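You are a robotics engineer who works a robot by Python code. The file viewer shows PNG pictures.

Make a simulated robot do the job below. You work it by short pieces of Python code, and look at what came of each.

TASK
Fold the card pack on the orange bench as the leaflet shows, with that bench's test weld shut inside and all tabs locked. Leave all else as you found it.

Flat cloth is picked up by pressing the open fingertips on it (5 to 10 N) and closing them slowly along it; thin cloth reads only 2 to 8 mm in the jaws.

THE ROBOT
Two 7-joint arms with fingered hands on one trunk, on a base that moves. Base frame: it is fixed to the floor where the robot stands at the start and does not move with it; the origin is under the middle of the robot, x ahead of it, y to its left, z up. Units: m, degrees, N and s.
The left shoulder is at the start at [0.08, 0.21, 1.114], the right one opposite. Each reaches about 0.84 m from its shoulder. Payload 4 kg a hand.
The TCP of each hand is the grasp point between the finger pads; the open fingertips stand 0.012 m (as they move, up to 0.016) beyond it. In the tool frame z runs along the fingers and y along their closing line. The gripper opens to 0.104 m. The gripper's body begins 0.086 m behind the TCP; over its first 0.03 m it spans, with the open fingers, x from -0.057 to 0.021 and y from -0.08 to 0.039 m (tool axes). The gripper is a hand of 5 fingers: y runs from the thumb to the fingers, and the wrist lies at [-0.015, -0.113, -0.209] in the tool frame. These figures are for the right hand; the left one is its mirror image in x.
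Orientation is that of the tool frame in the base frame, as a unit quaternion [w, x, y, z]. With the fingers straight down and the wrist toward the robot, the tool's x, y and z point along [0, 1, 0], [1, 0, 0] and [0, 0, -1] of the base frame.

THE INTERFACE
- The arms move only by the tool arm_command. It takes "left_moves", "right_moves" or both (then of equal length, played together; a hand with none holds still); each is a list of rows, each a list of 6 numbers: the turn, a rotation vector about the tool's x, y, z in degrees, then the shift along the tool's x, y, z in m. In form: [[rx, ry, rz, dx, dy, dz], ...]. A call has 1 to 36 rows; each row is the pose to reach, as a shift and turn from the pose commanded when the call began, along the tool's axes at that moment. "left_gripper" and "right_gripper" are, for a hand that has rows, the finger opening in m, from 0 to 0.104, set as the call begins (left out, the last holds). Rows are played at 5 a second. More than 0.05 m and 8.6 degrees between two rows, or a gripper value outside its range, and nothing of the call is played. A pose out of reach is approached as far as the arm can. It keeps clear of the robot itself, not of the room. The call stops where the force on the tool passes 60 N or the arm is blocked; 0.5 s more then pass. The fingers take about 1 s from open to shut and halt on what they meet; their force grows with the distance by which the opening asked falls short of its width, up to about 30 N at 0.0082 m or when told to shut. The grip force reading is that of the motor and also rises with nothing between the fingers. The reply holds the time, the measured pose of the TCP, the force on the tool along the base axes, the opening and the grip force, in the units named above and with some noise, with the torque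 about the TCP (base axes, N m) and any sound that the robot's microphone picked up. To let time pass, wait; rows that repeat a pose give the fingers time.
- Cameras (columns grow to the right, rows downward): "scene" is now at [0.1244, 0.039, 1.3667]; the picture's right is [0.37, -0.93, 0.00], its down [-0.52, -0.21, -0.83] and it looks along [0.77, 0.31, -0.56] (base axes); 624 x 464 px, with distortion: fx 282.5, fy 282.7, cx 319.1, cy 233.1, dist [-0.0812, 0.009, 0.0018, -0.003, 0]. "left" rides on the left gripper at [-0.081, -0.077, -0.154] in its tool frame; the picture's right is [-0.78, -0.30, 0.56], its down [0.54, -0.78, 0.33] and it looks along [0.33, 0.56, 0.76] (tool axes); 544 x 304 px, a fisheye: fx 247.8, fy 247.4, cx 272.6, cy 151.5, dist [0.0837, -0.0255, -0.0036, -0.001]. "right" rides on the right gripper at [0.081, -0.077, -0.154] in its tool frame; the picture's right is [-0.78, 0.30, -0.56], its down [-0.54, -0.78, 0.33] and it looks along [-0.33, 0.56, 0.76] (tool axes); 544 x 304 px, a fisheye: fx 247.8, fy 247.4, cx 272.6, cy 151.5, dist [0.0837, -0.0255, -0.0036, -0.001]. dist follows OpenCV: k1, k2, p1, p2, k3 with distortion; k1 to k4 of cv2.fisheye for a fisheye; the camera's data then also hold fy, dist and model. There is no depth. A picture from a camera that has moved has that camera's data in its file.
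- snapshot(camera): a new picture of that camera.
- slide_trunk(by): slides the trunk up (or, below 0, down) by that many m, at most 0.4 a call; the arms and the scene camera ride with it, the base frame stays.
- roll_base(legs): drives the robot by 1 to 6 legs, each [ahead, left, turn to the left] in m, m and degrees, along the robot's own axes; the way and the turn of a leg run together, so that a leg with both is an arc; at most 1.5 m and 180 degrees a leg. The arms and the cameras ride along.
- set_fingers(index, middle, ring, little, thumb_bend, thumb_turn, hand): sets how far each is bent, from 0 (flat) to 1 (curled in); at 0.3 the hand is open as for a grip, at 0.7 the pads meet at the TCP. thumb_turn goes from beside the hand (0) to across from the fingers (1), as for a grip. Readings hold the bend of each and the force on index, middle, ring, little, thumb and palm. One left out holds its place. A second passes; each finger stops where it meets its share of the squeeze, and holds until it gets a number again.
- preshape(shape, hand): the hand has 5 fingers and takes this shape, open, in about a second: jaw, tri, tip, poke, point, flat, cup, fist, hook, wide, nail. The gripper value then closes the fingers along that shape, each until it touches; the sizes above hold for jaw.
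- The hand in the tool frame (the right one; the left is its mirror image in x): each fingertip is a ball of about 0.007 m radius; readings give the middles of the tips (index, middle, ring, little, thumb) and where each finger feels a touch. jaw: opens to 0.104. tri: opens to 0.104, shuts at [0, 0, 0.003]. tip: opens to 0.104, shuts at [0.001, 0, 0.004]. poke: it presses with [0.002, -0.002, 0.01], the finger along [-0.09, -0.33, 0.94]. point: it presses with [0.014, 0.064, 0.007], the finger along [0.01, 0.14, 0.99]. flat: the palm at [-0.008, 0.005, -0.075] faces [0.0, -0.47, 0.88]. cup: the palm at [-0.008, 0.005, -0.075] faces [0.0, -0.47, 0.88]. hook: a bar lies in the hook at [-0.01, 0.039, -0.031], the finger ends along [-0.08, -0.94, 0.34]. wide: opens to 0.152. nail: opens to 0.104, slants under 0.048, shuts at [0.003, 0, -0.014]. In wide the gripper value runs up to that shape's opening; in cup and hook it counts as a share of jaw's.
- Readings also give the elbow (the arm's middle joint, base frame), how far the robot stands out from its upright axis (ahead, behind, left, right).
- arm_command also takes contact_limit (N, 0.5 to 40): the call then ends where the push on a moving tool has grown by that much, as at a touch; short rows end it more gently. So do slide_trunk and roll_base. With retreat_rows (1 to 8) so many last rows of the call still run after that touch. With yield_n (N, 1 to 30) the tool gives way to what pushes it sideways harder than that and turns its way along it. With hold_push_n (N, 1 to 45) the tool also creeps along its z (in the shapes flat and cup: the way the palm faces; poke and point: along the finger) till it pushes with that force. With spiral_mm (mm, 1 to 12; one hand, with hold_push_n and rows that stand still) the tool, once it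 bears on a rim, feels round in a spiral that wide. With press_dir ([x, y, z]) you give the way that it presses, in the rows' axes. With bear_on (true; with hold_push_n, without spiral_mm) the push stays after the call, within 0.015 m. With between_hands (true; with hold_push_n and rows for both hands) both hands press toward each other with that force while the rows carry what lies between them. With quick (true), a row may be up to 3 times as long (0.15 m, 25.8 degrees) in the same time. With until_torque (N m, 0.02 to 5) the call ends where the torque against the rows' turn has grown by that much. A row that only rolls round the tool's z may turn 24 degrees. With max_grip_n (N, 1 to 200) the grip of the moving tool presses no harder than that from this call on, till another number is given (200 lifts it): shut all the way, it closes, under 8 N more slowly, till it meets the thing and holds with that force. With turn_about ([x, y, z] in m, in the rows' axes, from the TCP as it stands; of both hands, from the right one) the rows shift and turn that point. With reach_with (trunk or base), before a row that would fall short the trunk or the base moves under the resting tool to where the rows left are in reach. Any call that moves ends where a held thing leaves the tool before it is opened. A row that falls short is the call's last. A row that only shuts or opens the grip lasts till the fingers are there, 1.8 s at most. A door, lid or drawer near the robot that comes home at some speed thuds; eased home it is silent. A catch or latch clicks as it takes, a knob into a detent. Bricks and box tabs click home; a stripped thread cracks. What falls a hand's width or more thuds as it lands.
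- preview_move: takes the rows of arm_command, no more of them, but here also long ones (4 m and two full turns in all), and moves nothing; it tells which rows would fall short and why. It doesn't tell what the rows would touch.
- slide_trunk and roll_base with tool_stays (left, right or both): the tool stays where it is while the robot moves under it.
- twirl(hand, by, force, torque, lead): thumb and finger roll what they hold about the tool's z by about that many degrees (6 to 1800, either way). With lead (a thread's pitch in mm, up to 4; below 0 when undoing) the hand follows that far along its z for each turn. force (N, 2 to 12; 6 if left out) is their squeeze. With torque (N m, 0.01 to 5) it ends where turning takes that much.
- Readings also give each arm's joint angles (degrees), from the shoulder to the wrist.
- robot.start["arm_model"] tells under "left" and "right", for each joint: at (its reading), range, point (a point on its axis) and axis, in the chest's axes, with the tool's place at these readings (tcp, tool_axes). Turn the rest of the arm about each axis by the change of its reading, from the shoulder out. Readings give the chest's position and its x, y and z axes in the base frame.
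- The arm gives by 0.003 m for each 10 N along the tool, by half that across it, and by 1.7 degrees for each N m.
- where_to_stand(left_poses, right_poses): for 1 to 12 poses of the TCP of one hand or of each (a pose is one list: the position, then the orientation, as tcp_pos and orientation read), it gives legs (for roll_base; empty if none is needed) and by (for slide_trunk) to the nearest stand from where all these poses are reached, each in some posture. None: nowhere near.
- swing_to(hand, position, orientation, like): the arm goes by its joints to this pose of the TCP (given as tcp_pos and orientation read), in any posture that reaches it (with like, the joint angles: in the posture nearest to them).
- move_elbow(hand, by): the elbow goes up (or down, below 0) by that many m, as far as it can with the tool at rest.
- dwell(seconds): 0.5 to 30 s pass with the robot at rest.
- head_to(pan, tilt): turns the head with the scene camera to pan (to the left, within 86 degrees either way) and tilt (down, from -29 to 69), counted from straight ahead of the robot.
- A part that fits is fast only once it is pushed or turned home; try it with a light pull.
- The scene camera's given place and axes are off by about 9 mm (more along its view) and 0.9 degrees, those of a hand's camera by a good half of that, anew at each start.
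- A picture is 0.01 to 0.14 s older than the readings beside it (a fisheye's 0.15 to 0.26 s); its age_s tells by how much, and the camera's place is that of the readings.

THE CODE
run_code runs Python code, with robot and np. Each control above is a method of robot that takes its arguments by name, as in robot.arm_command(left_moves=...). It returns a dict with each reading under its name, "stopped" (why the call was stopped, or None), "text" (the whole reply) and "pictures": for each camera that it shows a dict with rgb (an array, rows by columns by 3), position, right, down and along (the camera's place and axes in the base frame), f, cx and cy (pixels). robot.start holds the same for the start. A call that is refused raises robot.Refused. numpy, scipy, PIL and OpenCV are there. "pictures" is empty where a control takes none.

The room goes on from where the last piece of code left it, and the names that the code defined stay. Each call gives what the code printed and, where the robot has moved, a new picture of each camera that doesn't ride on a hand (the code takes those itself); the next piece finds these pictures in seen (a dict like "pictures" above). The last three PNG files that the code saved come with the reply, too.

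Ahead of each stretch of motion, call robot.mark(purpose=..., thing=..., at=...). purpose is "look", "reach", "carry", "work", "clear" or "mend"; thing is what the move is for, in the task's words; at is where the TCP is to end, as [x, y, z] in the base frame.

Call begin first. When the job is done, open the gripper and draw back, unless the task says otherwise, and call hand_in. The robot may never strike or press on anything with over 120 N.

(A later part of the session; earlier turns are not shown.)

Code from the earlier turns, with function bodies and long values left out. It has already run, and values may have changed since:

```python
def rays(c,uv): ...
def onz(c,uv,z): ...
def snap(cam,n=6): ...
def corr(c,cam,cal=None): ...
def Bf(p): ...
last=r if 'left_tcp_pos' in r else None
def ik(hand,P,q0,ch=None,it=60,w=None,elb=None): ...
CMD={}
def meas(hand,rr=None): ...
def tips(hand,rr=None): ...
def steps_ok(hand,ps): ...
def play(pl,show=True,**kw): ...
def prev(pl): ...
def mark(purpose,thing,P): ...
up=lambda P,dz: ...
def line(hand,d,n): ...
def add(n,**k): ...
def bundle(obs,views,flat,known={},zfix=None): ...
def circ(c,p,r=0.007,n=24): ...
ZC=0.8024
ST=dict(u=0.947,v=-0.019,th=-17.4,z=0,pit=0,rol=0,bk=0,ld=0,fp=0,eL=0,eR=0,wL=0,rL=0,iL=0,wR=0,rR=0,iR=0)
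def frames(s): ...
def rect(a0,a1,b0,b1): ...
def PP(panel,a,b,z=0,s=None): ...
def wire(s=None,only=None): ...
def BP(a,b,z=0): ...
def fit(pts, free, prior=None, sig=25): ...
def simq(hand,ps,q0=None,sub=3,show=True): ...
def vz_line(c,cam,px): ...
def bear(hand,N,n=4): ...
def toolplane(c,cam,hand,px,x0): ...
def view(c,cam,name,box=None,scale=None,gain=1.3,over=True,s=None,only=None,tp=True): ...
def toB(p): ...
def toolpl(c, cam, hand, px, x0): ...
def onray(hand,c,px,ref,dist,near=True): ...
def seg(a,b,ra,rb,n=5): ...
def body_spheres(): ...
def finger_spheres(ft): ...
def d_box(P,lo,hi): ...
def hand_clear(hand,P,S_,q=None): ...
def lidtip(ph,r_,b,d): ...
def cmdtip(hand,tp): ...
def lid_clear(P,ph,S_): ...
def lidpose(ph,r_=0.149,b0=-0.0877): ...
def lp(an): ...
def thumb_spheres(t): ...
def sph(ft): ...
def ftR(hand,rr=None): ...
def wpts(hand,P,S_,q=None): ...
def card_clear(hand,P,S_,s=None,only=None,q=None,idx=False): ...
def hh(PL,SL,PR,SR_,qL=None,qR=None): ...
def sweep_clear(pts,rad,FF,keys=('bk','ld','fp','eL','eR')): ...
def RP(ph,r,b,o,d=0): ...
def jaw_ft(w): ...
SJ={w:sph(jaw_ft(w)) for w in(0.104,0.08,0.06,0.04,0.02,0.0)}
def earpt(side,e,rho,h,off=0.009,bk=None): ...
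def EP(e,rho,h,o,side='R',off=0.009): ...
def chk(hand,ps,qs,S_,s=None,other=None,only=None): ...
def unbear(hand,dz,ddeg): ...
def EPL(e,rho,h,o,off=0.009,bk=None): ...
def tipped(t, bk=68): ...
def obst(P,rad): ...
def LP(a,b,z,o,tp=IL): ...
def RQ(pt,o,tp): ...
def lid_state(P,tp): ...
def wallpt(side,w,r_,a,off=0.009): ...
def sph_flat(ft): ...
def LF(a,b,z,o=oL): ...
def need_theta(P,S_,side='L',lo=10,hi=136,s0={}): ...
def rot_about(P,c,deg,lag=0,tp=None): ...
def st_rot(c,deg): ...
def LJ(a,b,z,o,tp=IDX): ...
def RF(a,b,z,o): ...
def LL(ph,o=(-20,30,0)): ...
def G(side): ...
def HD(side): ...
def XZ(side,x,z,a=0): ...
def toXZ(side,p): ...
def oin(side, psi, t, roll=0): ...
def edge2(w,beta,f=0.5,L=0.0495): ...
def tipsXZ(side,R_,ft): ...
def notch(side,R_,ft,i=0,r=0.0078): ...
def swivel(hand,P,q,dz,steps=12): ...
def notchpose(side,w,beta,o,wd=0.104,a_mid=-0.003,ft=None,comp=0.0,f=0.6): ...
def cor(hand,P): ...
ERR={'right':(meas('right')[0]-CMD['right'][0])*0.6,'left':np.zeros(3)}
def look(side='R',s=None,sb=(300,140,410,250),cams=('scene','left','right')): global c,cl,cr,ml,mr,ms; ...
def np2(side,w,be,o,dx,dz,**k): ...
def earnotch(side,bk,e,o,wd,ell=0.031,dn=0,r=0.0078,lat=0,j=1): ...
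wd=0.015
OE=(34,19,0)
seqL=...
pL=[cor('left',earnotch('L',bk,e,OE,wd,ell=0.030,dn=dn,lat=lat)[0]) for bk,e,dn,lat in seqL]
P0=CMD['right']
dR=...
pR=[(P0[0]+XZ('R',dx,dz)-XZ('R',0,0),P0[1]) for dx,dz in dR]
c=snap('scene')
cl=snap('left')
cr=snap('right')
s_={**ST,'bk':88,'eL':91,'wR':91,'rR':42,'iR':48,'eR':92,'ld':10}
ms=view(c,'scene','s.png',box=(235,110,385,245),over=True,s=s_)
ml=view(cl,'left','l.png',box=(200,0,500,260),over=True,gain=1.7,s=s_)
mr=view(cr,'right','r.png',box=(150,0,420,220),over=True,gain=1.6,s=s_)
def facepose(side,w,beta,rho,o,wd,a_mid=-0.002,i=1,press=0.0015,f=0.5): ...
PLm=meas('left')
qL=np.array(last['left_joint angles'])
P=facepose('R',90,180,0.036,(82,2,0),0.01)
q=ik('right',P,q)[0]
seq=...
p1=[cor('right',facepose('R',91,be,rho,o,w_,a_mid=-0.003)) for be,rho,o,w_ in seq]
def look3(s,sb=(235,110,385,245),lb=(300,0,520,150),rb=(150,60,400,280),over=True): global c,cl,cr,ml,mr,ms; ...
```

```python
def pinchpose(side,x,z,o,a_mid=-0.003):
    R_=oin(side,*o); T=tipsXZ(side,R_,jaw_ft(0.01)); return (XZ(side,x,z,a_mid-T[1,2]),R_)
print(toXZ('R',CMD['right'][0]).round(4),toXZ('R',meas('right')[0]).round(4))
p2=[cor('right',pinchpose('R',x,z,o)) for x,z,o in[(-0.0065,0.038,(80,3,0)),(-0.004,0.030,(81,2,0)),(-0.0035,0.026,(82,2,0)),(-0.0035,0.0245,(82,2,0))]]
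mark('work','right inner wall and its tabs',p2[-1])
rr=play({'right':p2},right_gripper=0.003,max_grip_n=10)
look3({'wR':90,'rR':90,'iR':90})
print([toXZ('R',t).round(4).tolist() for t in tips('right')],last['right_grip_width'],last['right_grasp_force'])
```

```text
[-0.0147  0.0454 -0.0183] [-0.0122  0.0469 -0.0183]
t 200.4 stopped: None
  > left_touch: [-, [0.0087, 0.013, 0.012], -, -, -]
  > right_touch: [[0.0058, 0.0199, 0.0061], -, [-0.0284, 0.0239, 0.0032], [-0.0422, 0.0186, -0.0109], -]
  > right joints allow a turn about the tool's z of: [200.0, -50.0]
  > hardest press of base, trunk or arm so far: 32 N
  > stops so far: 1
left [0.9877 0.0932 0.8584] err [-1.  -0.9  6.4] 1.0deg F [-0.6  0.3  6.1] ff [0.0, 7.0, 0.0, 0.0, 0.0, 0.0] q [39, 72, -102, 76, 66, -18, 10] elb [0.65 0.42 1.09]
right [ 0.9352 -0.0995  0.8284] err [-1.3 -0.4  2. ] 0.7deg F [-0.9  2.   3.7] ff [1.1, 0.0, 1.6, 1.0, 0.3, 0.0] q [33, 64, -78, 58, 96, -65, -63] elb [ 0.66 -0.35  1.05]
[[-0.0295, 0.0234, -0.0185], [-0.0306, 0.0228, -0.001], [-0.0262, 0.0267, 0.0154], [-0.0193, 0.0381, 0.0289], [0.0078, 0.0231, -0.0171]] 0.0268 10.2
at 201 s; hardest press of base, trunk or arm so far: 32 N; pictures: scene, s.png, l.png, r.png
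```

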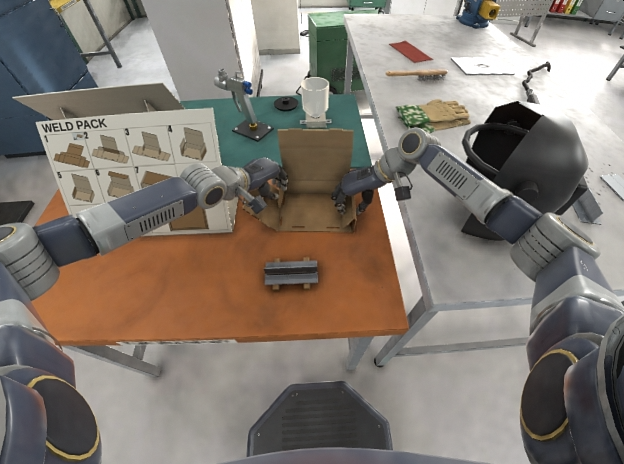

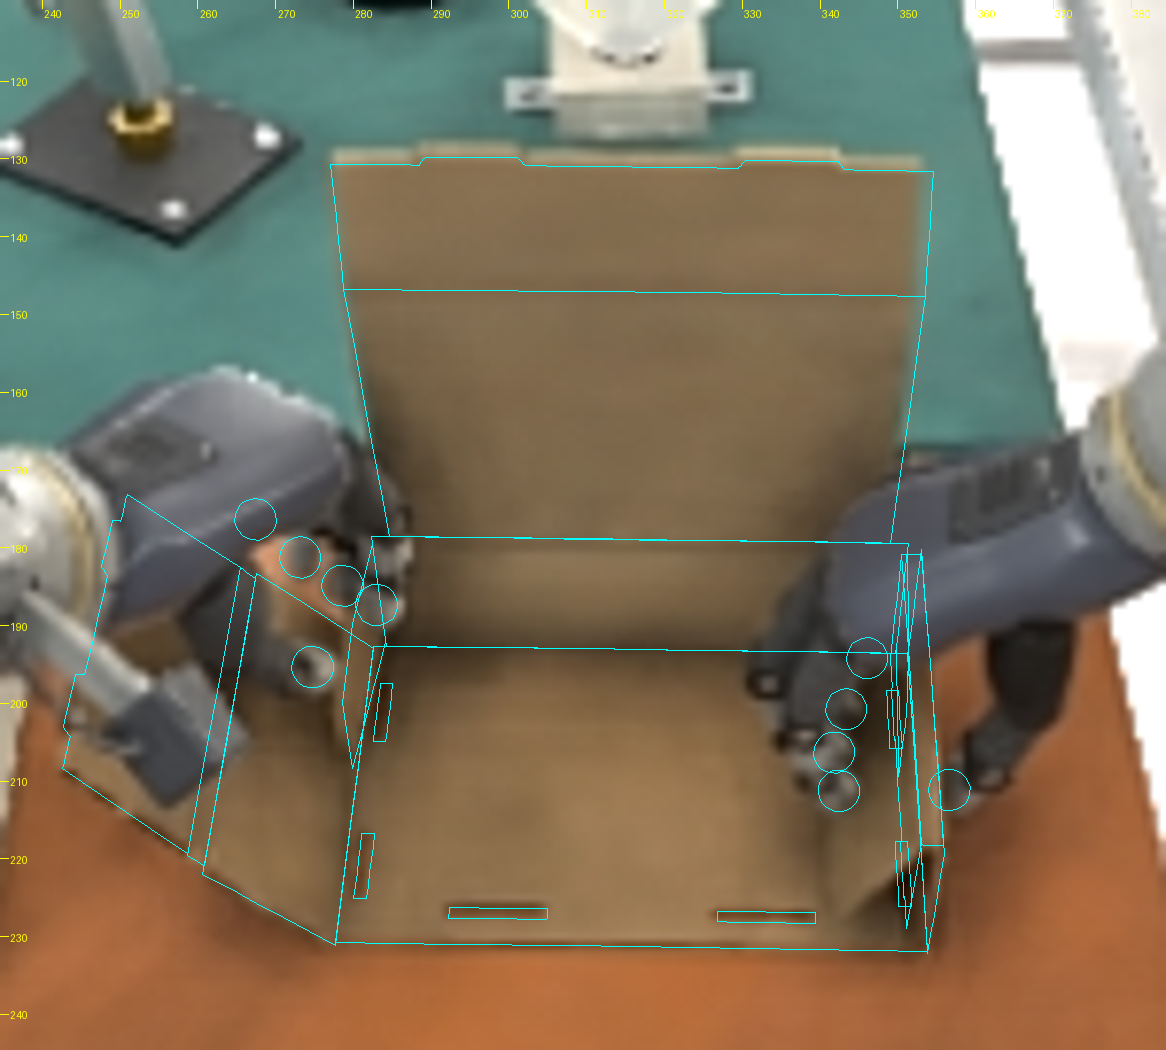

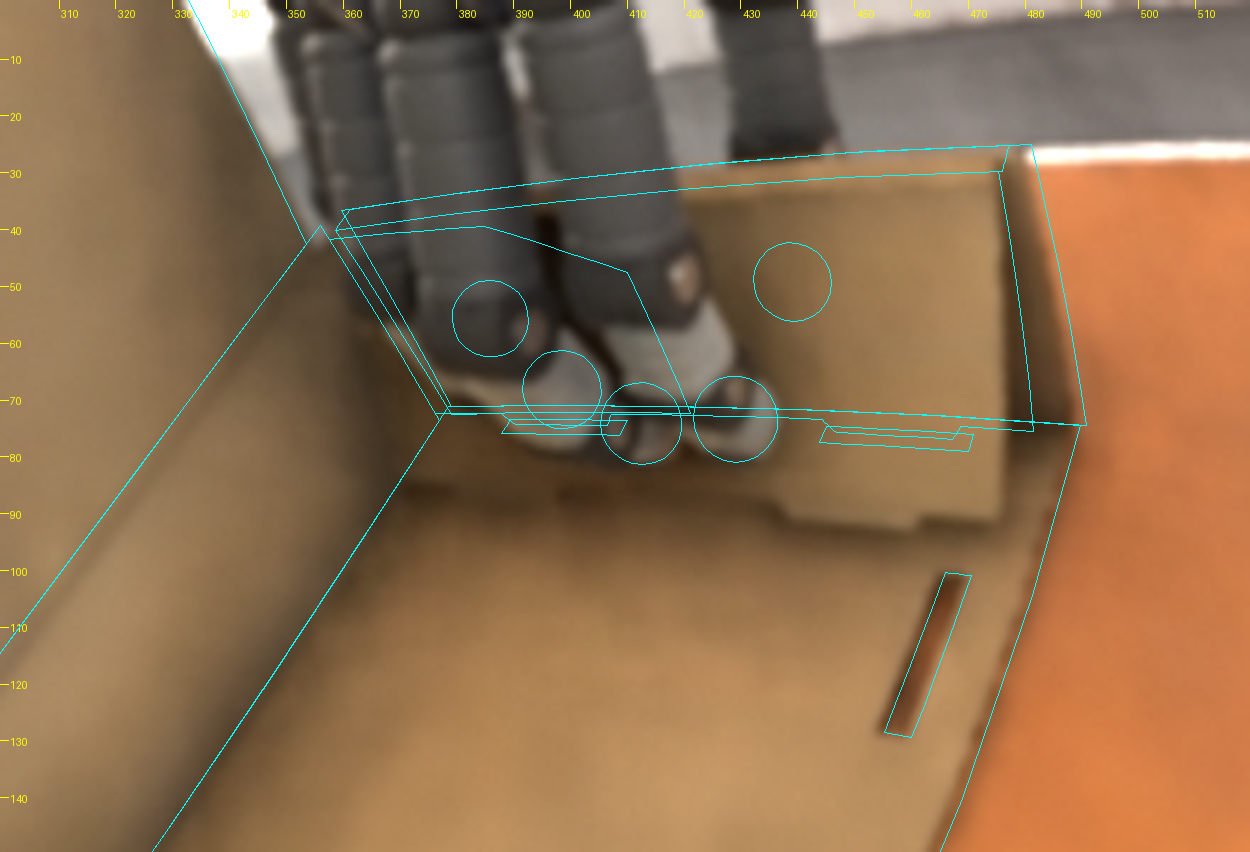

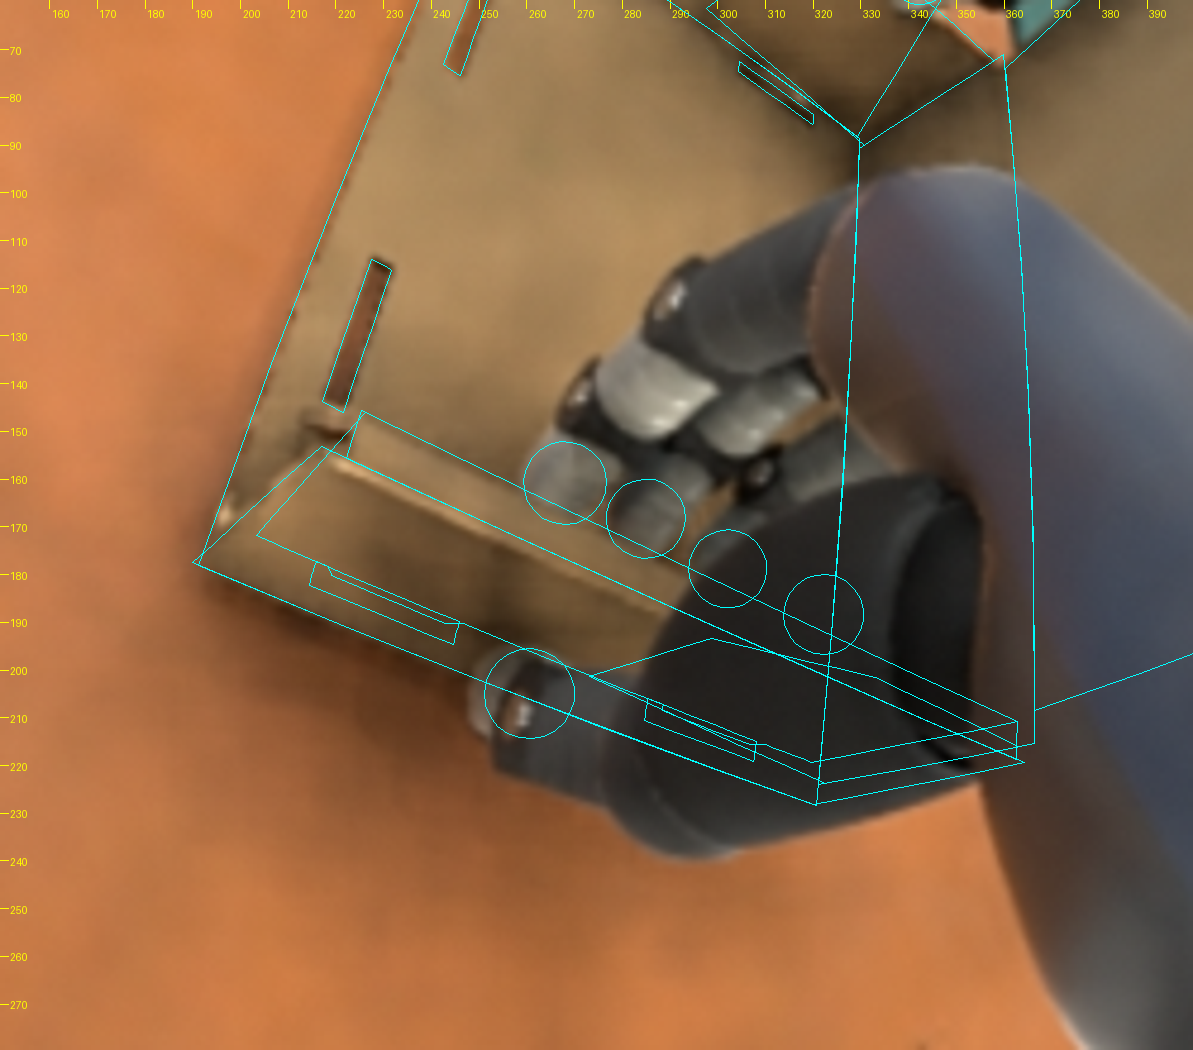

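```python
P=CMD['right']; rr=play({'right':[up(P,-0.0005),up(P,-0.001),up(P,-0.001),up(P,-0.001)]},max_grip_n=14)
print([toXZ('R',t).round(4).tolist() for t in tips('right')],last['right_grip_width'],last['right_grasp_force'],last['right_bend'])
look3({'wR':90,'rR':90,'iR':90})
```

```text
t 201.5 stopped: None
  > left_mean force: [-0.06, -0.03, 6.32]
  > left_touch: [-, [0.0092, 0.0134, 0.0107], -, -, -]
  > right_mean force: [-1.3, 0.45, 1.3]
  > right_touch: [[0.0057, 0.0186, 0.0042], [-0.0113, 0.0196, 0.0056], [-0.0281, 0.0208, 0.0013], [-0.0423, 0.0181, -0.0096], [0.0012, -0.0028, 0.0016]]
  > right joints allow a turn about the tool's z of: [200.0, -50.0]
  > hardest press of base, trunk or arm so far: 32 N
  > stops so far: 1
left [0.9881 0.0934 0.858 ] err [-0.6 -0.7  6. ] 0.9deg F [0.1 0.2 6.2] ff [0.0, 7.2, 0.0, 0.0, 0.0, 0.0] q [39, 72, -102, 76, 66, -18, 10] elb [0.65 0.42 1.09]
right [ 0.9351 -0.1006  0.8282] err [-1.3 -1.5  2.8] 0.8deg F [-1.2  0.5  1.1] ff [5.9, 1.5, 1.4, 1.7, 10.1, 0.0] q [33, 64, -78, 58, 96, -65, -64] elb [ 0.66 -0.35  1.05]
[[-0.0268, 0.0222, -0.019], [-0.0268, 0.0239, -0.0017], [-0.0248, 0.0257, 0.016], [-0.0185, 0.0379, 0.0288], [0.0048, 0.0237, -0.0165]] 0.0238 14.2 [0.58, 0.56, 0.56, 0.6, 0.66, 1.0]
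at 202 s; hardest press of base, trunk or arm so far: 32 N; pictures: scene, s.png, l.png, r.png
```

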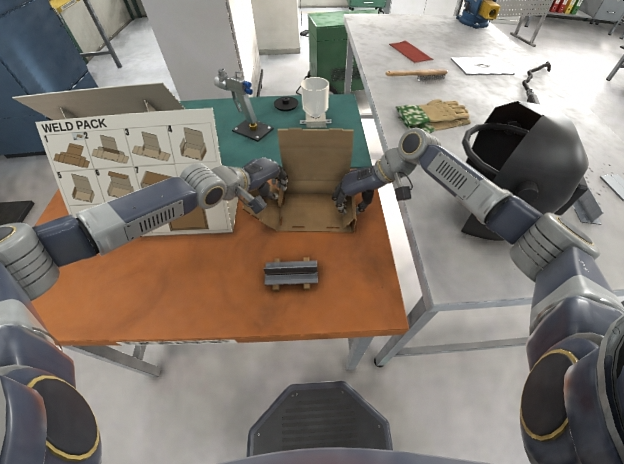

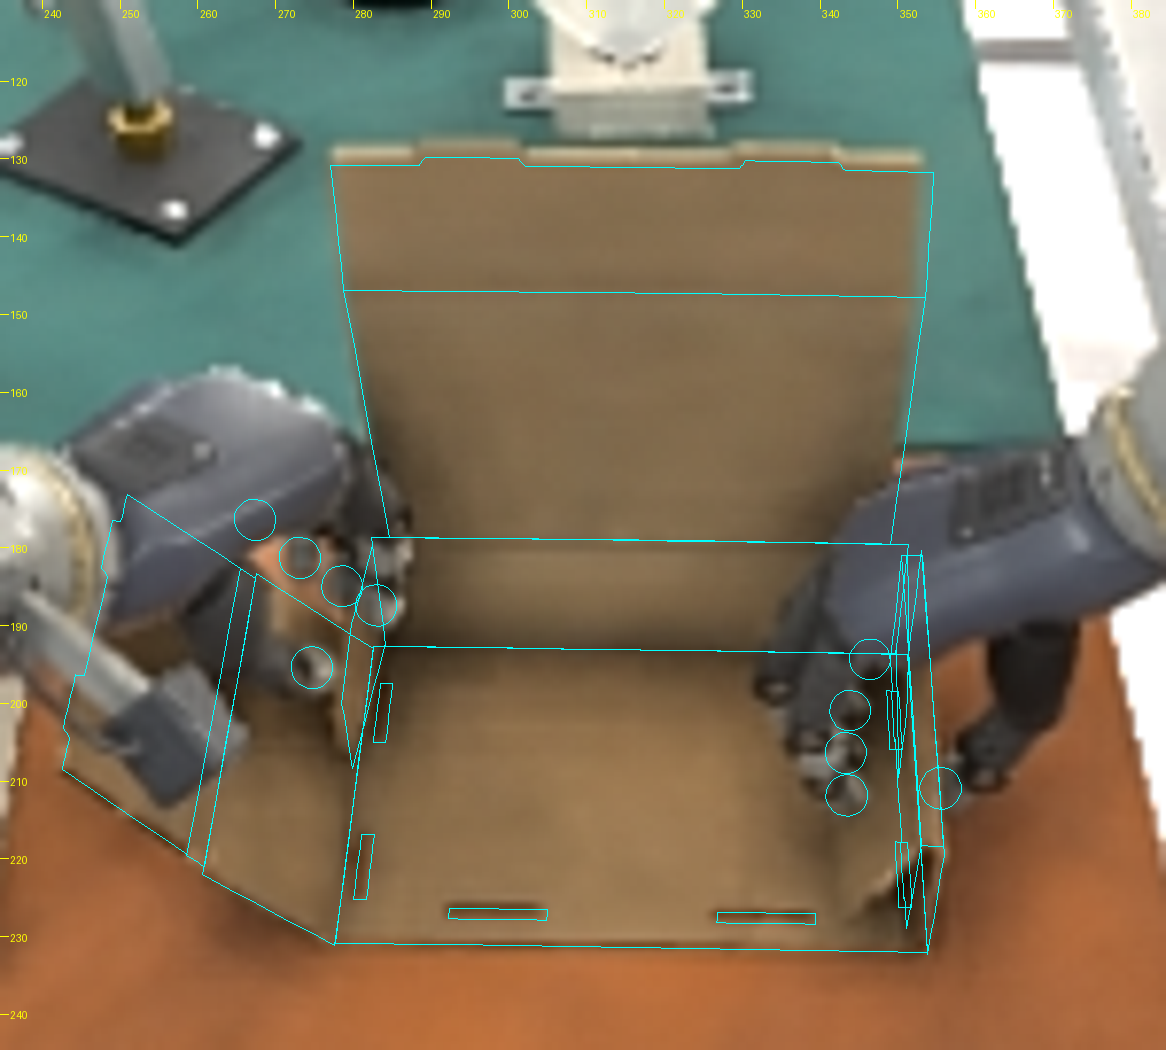

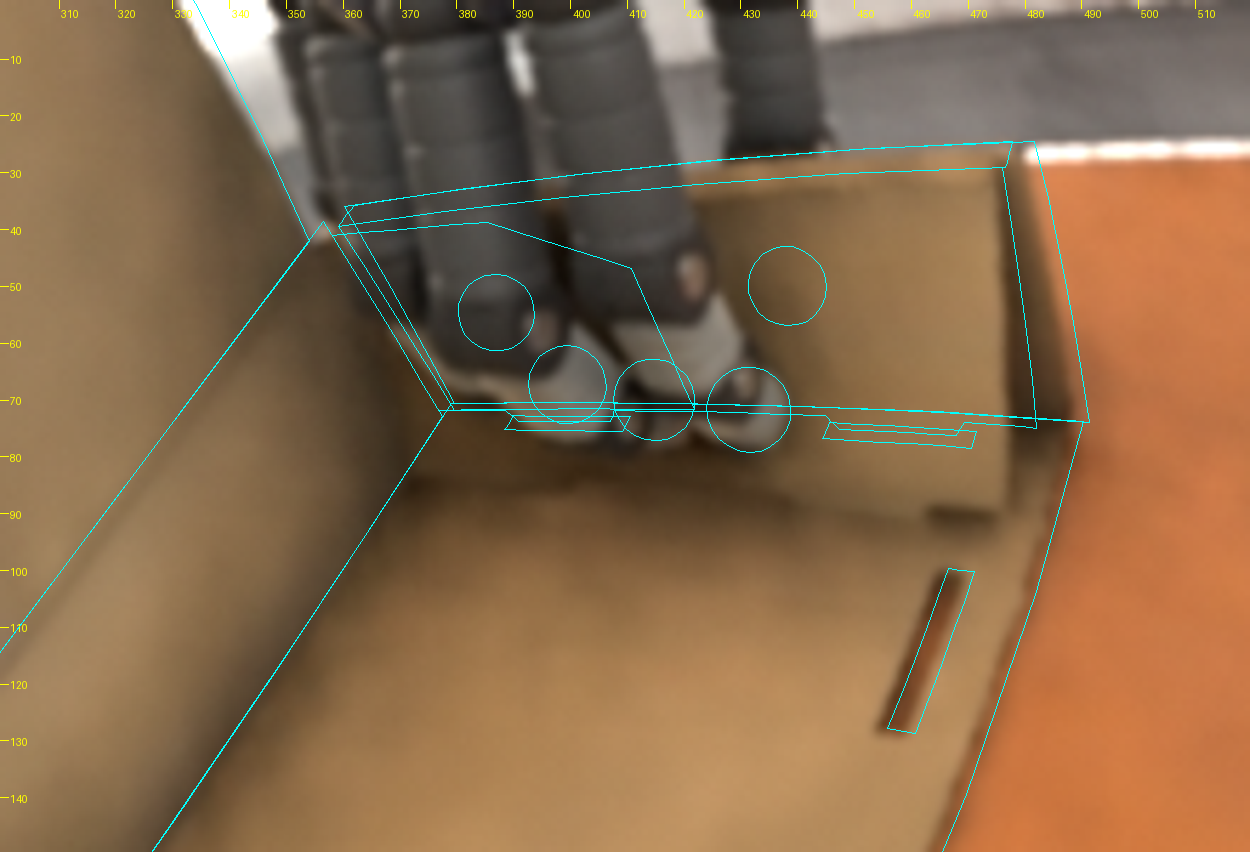

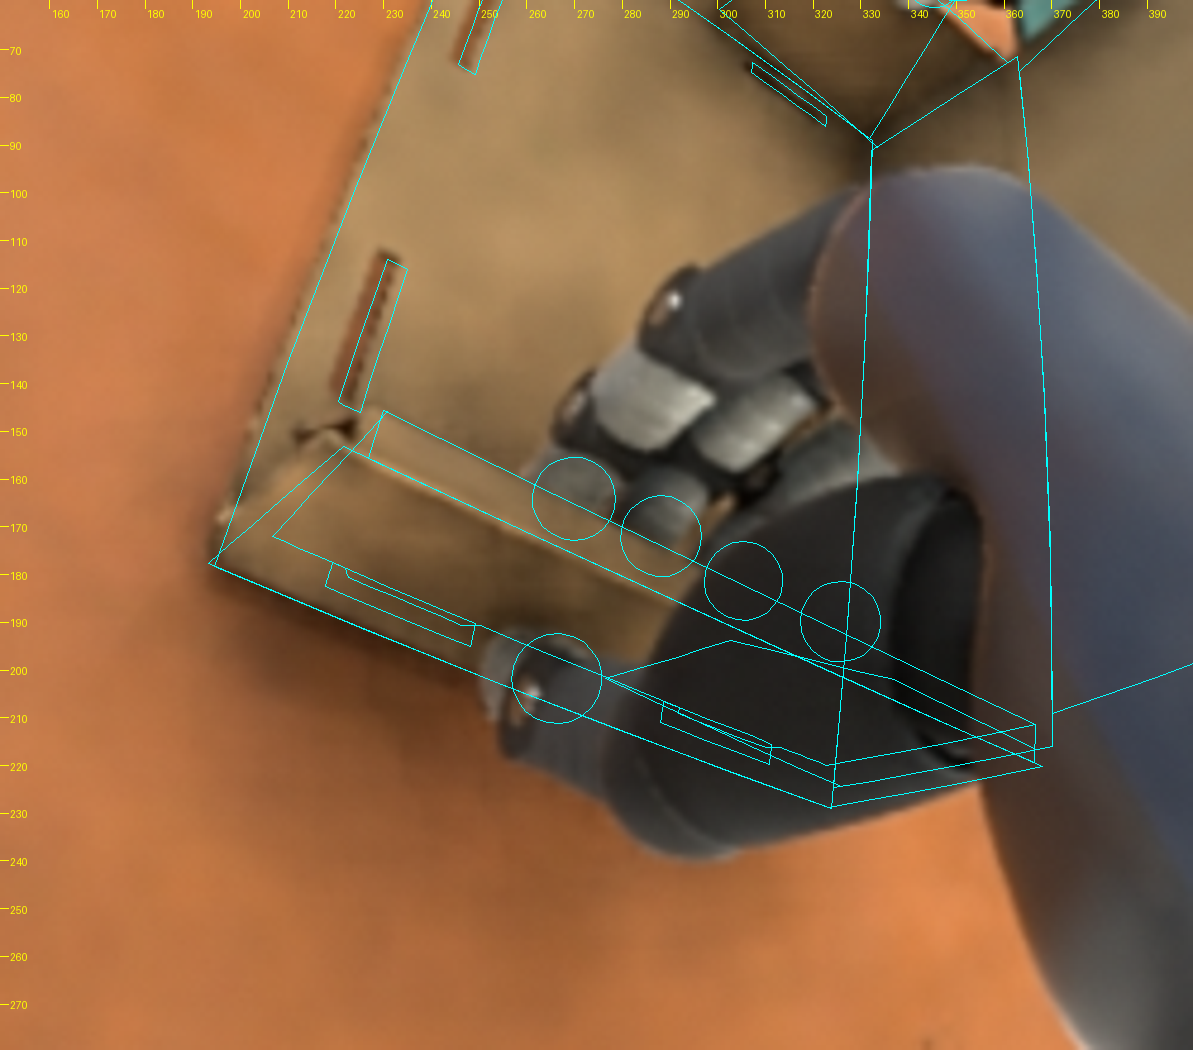

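```python
cl=snap('left',12); c=snap('scene',12)
ml=view(cl,'left','l.png',box=(350,15,500,115),over=False,gain=2.3)
ms=view(c,'scene','s.png',box=(325,170,375,240),over=False,gain=2.0)
```

```text
at 202 s; hardest press of base, trunk or arm so far: 32 N; pictures: l.png, s.png
```

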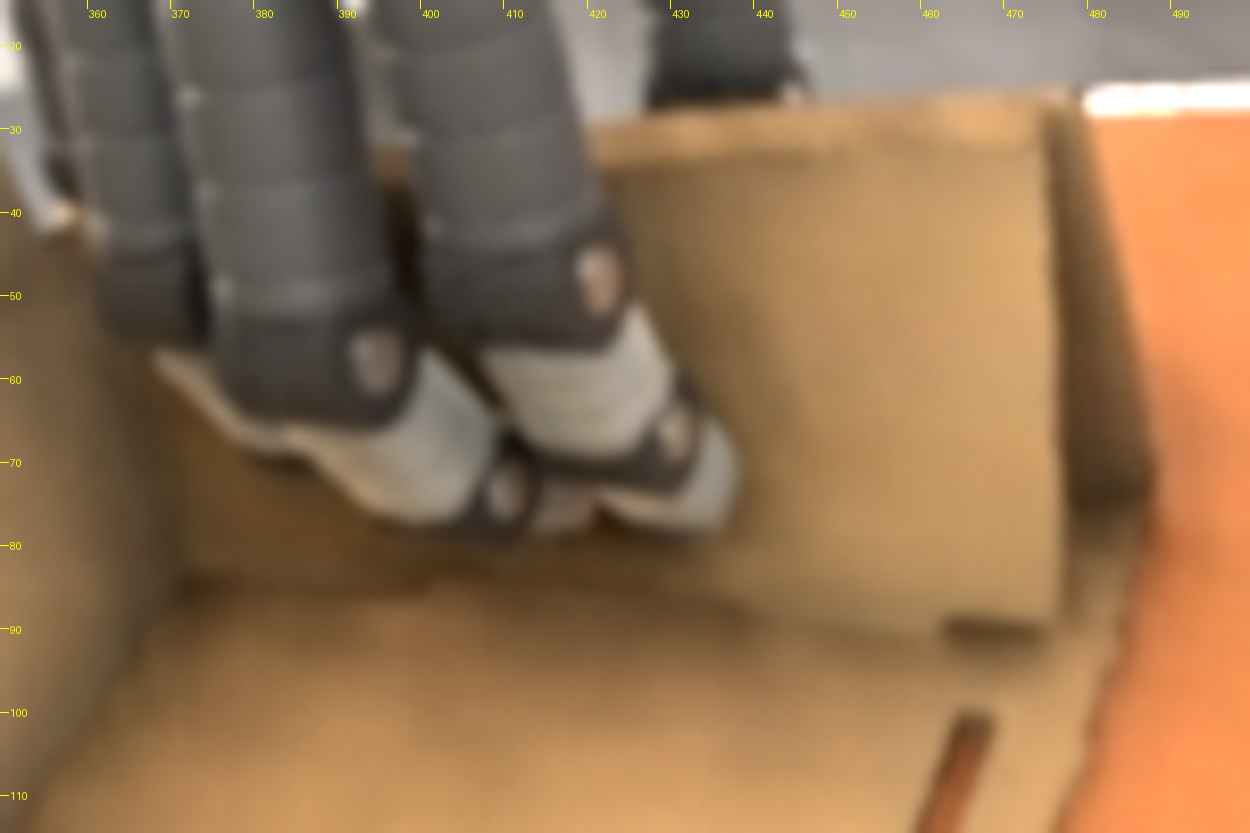

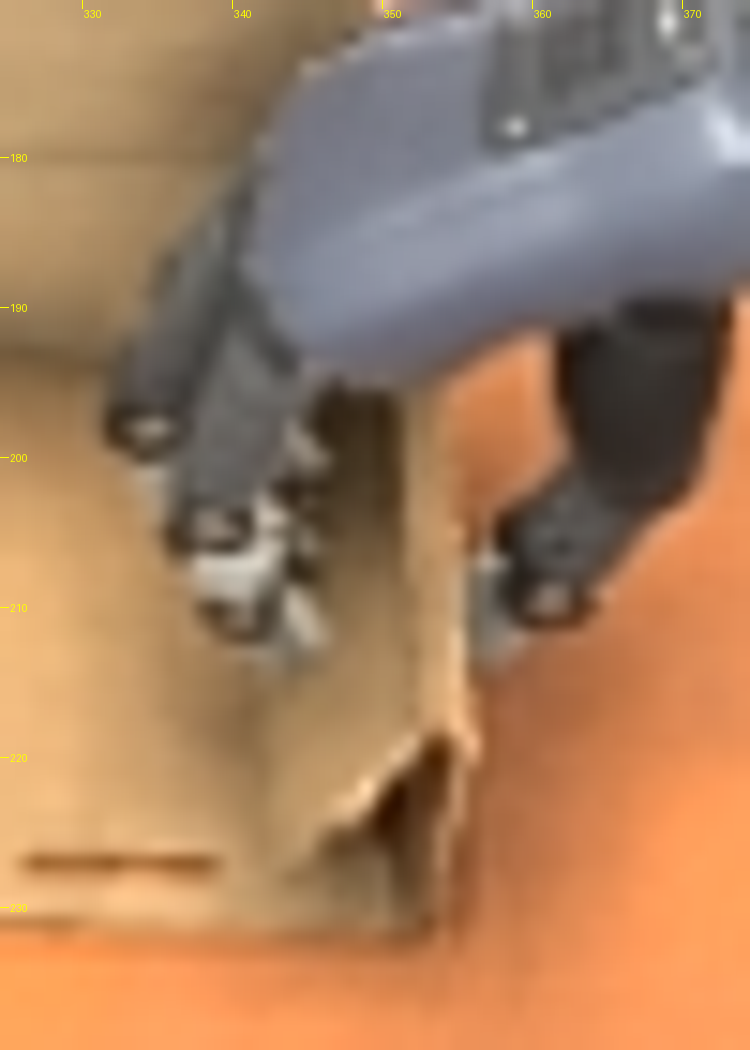

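```python
def tri2(*obs):
    A=np.zeros((3,3)); b=np.zeros(3); L_=[]
    for pic,cam,px in obs:
        cc=corr(pic,cam); d=rays(cc,np.array([px],float))[0]; d=d/np.linalg.norm(d); M=np.eye(3)-np.outer(d,d); A+=M; b+=M@cc['position']; L_.append((M,cc['position']))
    X=np.linalg.solve(A,b); return Bf(X),[round(float(np.linalg.norm(M@(X-p)))*1000,1) for M,p in L_]
for nm,a_,b_ in[('bottom',(1055,620),(285,877)),('rim in',(1045,145),(418,735)),('wall top',(1078,95),(470,745)),('hinge',(1155,480),(440,935)),('slot end',(977,712),(220,862))]:
    X,e=tri2((cl,'left',ml(*a_)),(c,'scene',ms(*b_))); print(nm,toXZ('R',X).round(4),e)
print('tab on floor',toXZ('R',Bf(np.ravel(onz(corr(cl,'left'),np.array([ml(945,640)]),ZC))[:3])).round(4))
```

```text
bottom [-0.0268  0.0048 -0.0593] [0.4, 0.4]
rim in [-0.0082  0.0513 -0.0635] [0.3, 0.3]
wall top [ 0.0001  0.0518 -0.0659] [0.3, 0.3]
hinge [ 0.0005  0.0005 -0.0661] [1.1, 1.1]
slot end [-0.0375  0.0003 -0.0526] [0.1, 0.1]
tab on floor [-0.027  0.    -0.046]
at 202 s; hardest press of base, trunk or arm so far: 32 N; pictures: none, as the robot has not moved
```

```python
p3=[cor('right',pinchpose('R',x,z,o)) for x,z,o in[(-0.001,0.0255,(82,6,0)),(0.002,0.0268,(82,10,0)),(0.0025,0.027,(82,11,0)),(0.0025,0.027,(82,11,0)),(0.0025,0.027,(82,11,0))]]
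q=simq('right',p3,show=False)[-1]; print(hand_clear('right',p3[-1],SJ[0.015],q))
mark('work','right inner wall and its tabs',p3[-1])
rr=play({'right':p3},max_grip_n=18)
print([toXZ('R',t).round(4).tolist() for t in tips('right')],last['right_grip_width'],last['right_grasp_force'],last['right_bend'])
look3({'wR':78,'rR':90,'iR':90},sb=(310,160,390,240),lb=(340,0,510,120),over=False)
```

```text
{'bench': 0.015, 'slab': 0.0705, 'helm': 0.0205, 'leaf': 0.276, 'weld': 0.1518}
t 202.8 stopped: None
  > left_mean force: [0.09, -2.08, 7.0]
  > left_touch: [-, [0.0082, 0.013, 0.0125], -, -, -]
  > right_mean force: [-1.27, 3.19, -0.68]
  > right_touch: [[0.0061, 0.0179, 0.0054], [-0.0109, 0.0195, 0.0053], [-0.0284, 0.0218, 0.0009], [-0.0437, 0.021, -0.0118], [0.0011, -0.0015, 0.0019]]
  > right joints allow a turn about the tool's z of: [220.0, -50.0]
  > hardest press of base, trunk or arm so far: 32 N
  > stops so far: 1
left [0.9874 0.0917 0.8575] err [-1.3 -2.4  5.5] 0.9deg F [-0.6 -1.3  6.6] ff [0.1, 7.0, 0.0, 0.0, 0.1, 0.0] q [39, 72, -102, 76, 65, -18, 10] elb [0.65 0.42 1.09]
right [ 0.9353 -0.1047  0.8279] err [-0.7  0.4 -1. ] 1.2deg F [-0.8  3.2 -1.4] ff [6.8, 2.6, 2.5, 3.3, 14.3, 0.1] q [36, 60, -74, 56, 101, -66, -73] elb [ 0.64 -0.36  1.03]
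[[-0.023, 0.0256, -0.0186], [-0.0228, 0.0259, -0.0014], [-0.0218, 0.0303, 0.0144], [-0.0154, 0.0414, 0.0286], [0.0077, 0.024, -0.0155]] 0.023 18.4 [0.58, 0.56, 0.55, 0.58, 0.65, 1.0]
at 203 s; hardest press of base, trunk or arm so far: 32 N; pictures: scene, s.png, l.png, r.png
```

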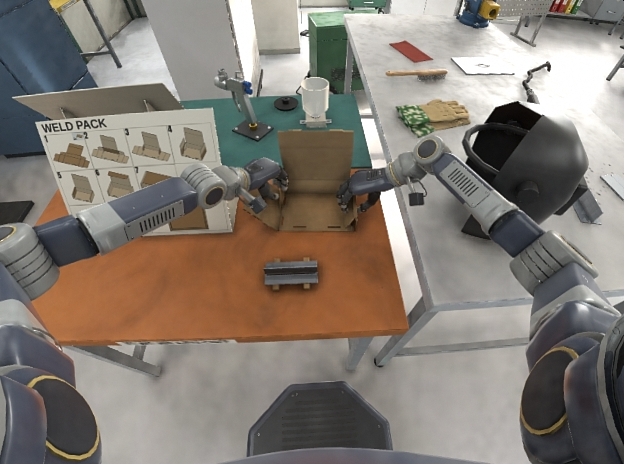

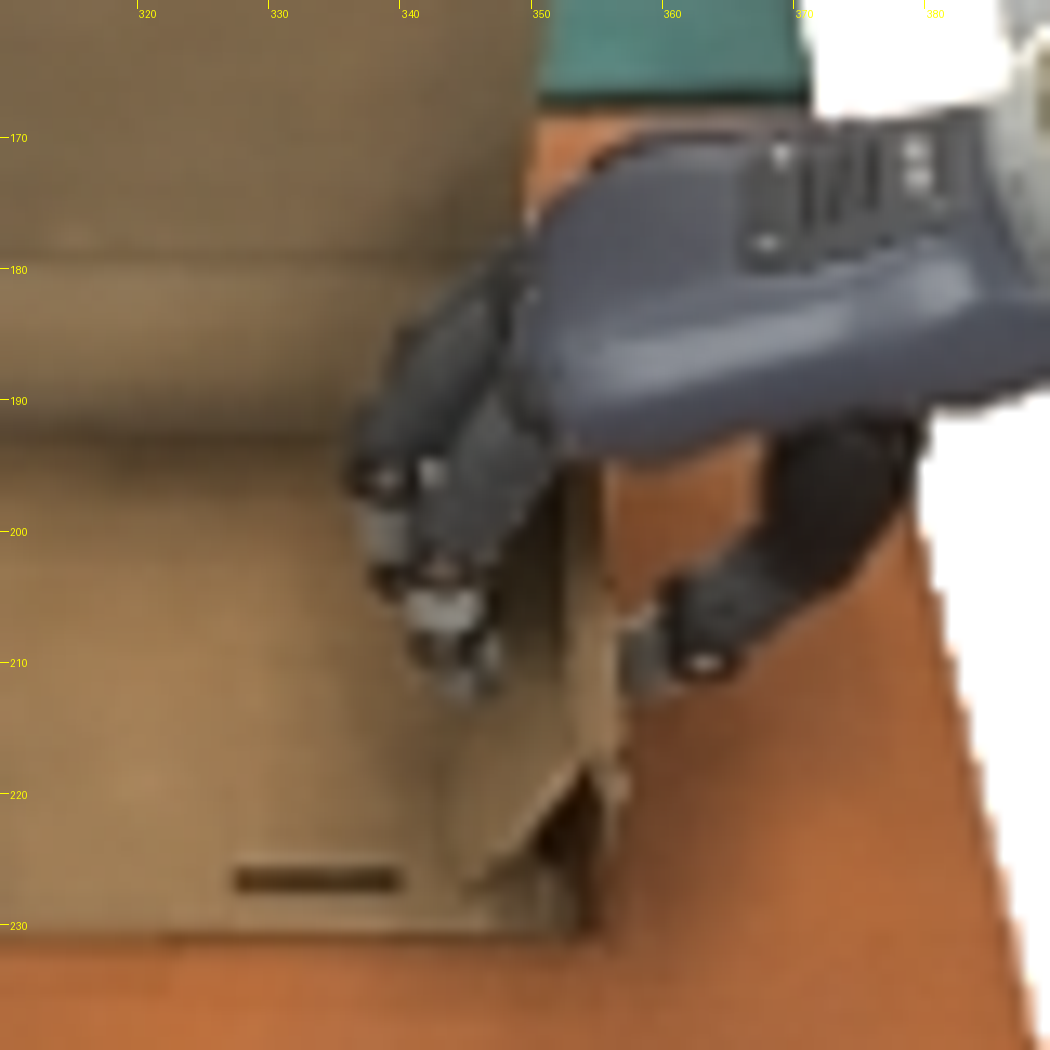

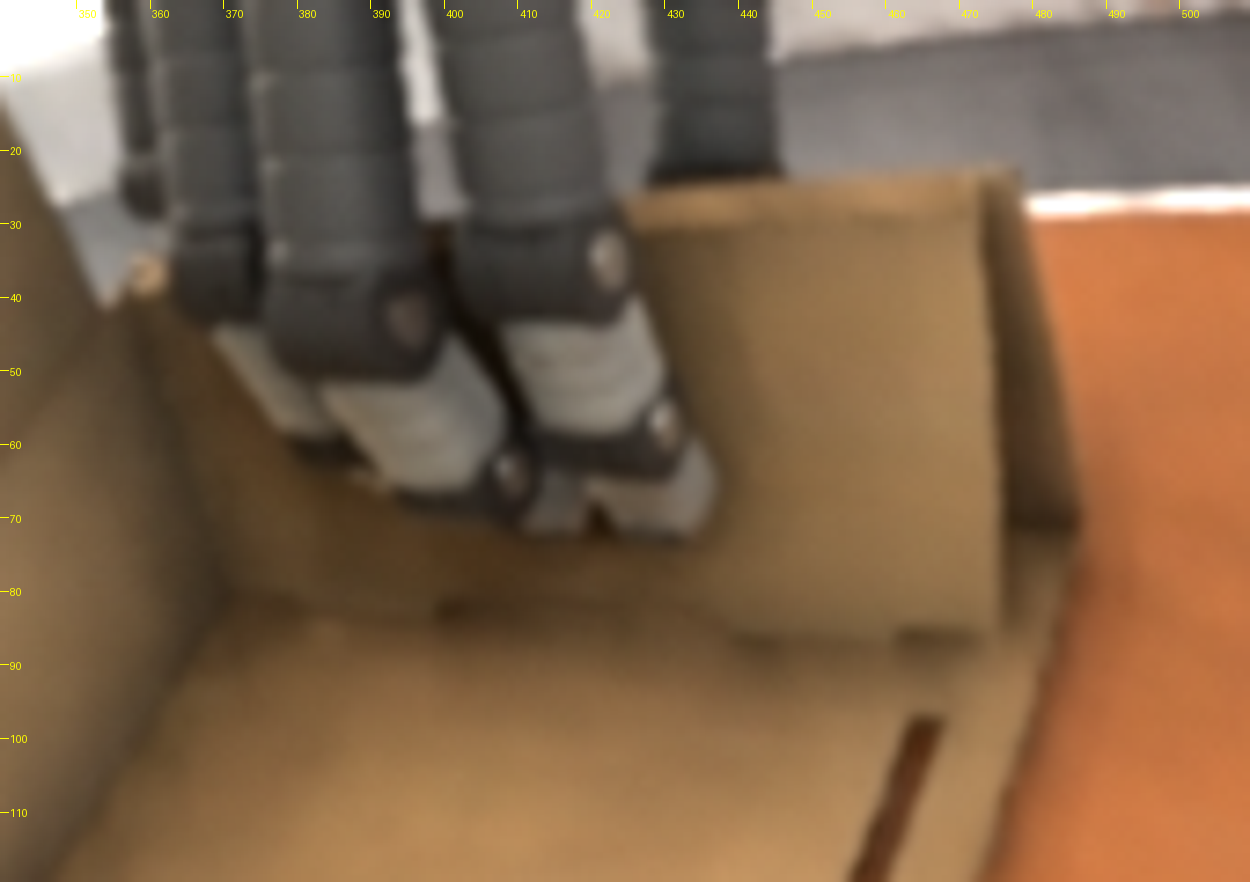

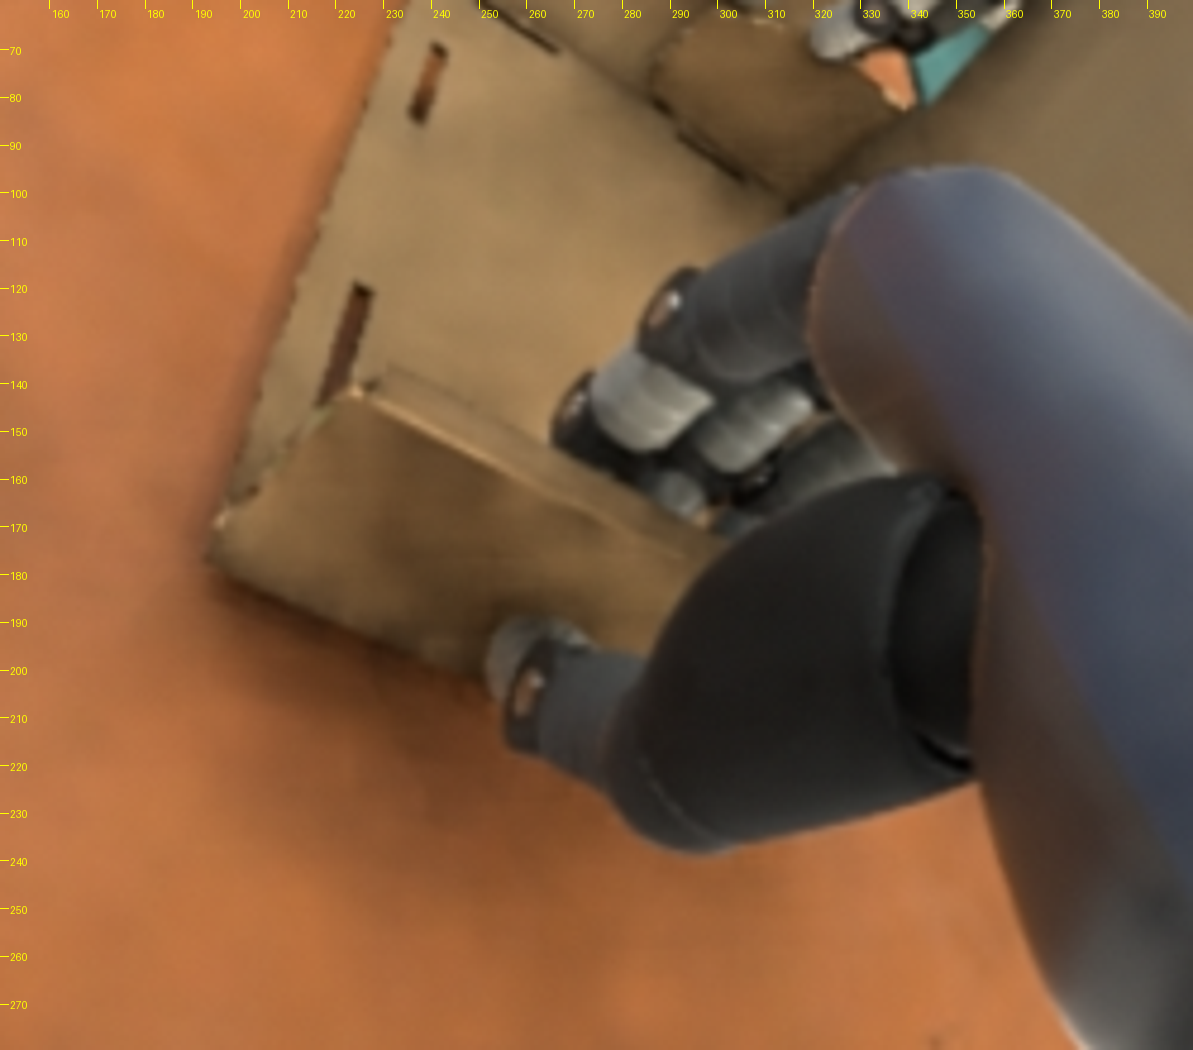

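```python
cl=snap('left',12); c=snap('scene',12)
ml=view(cl,'left','l.png',box=(350,15,500,115),over=False,gain=2.5)
ms=view(c,'scene','s.png',box=(325,170,375,240),over=False,gain=2.0)
mr=view(cr,'right','r.png',box=(180,105,290,205),over=False,gain=2.0)
```

```text
at 203 s; hardest press of base, trunk or arm so far: 32 N; pictures: l.png, s.png, r.png
```

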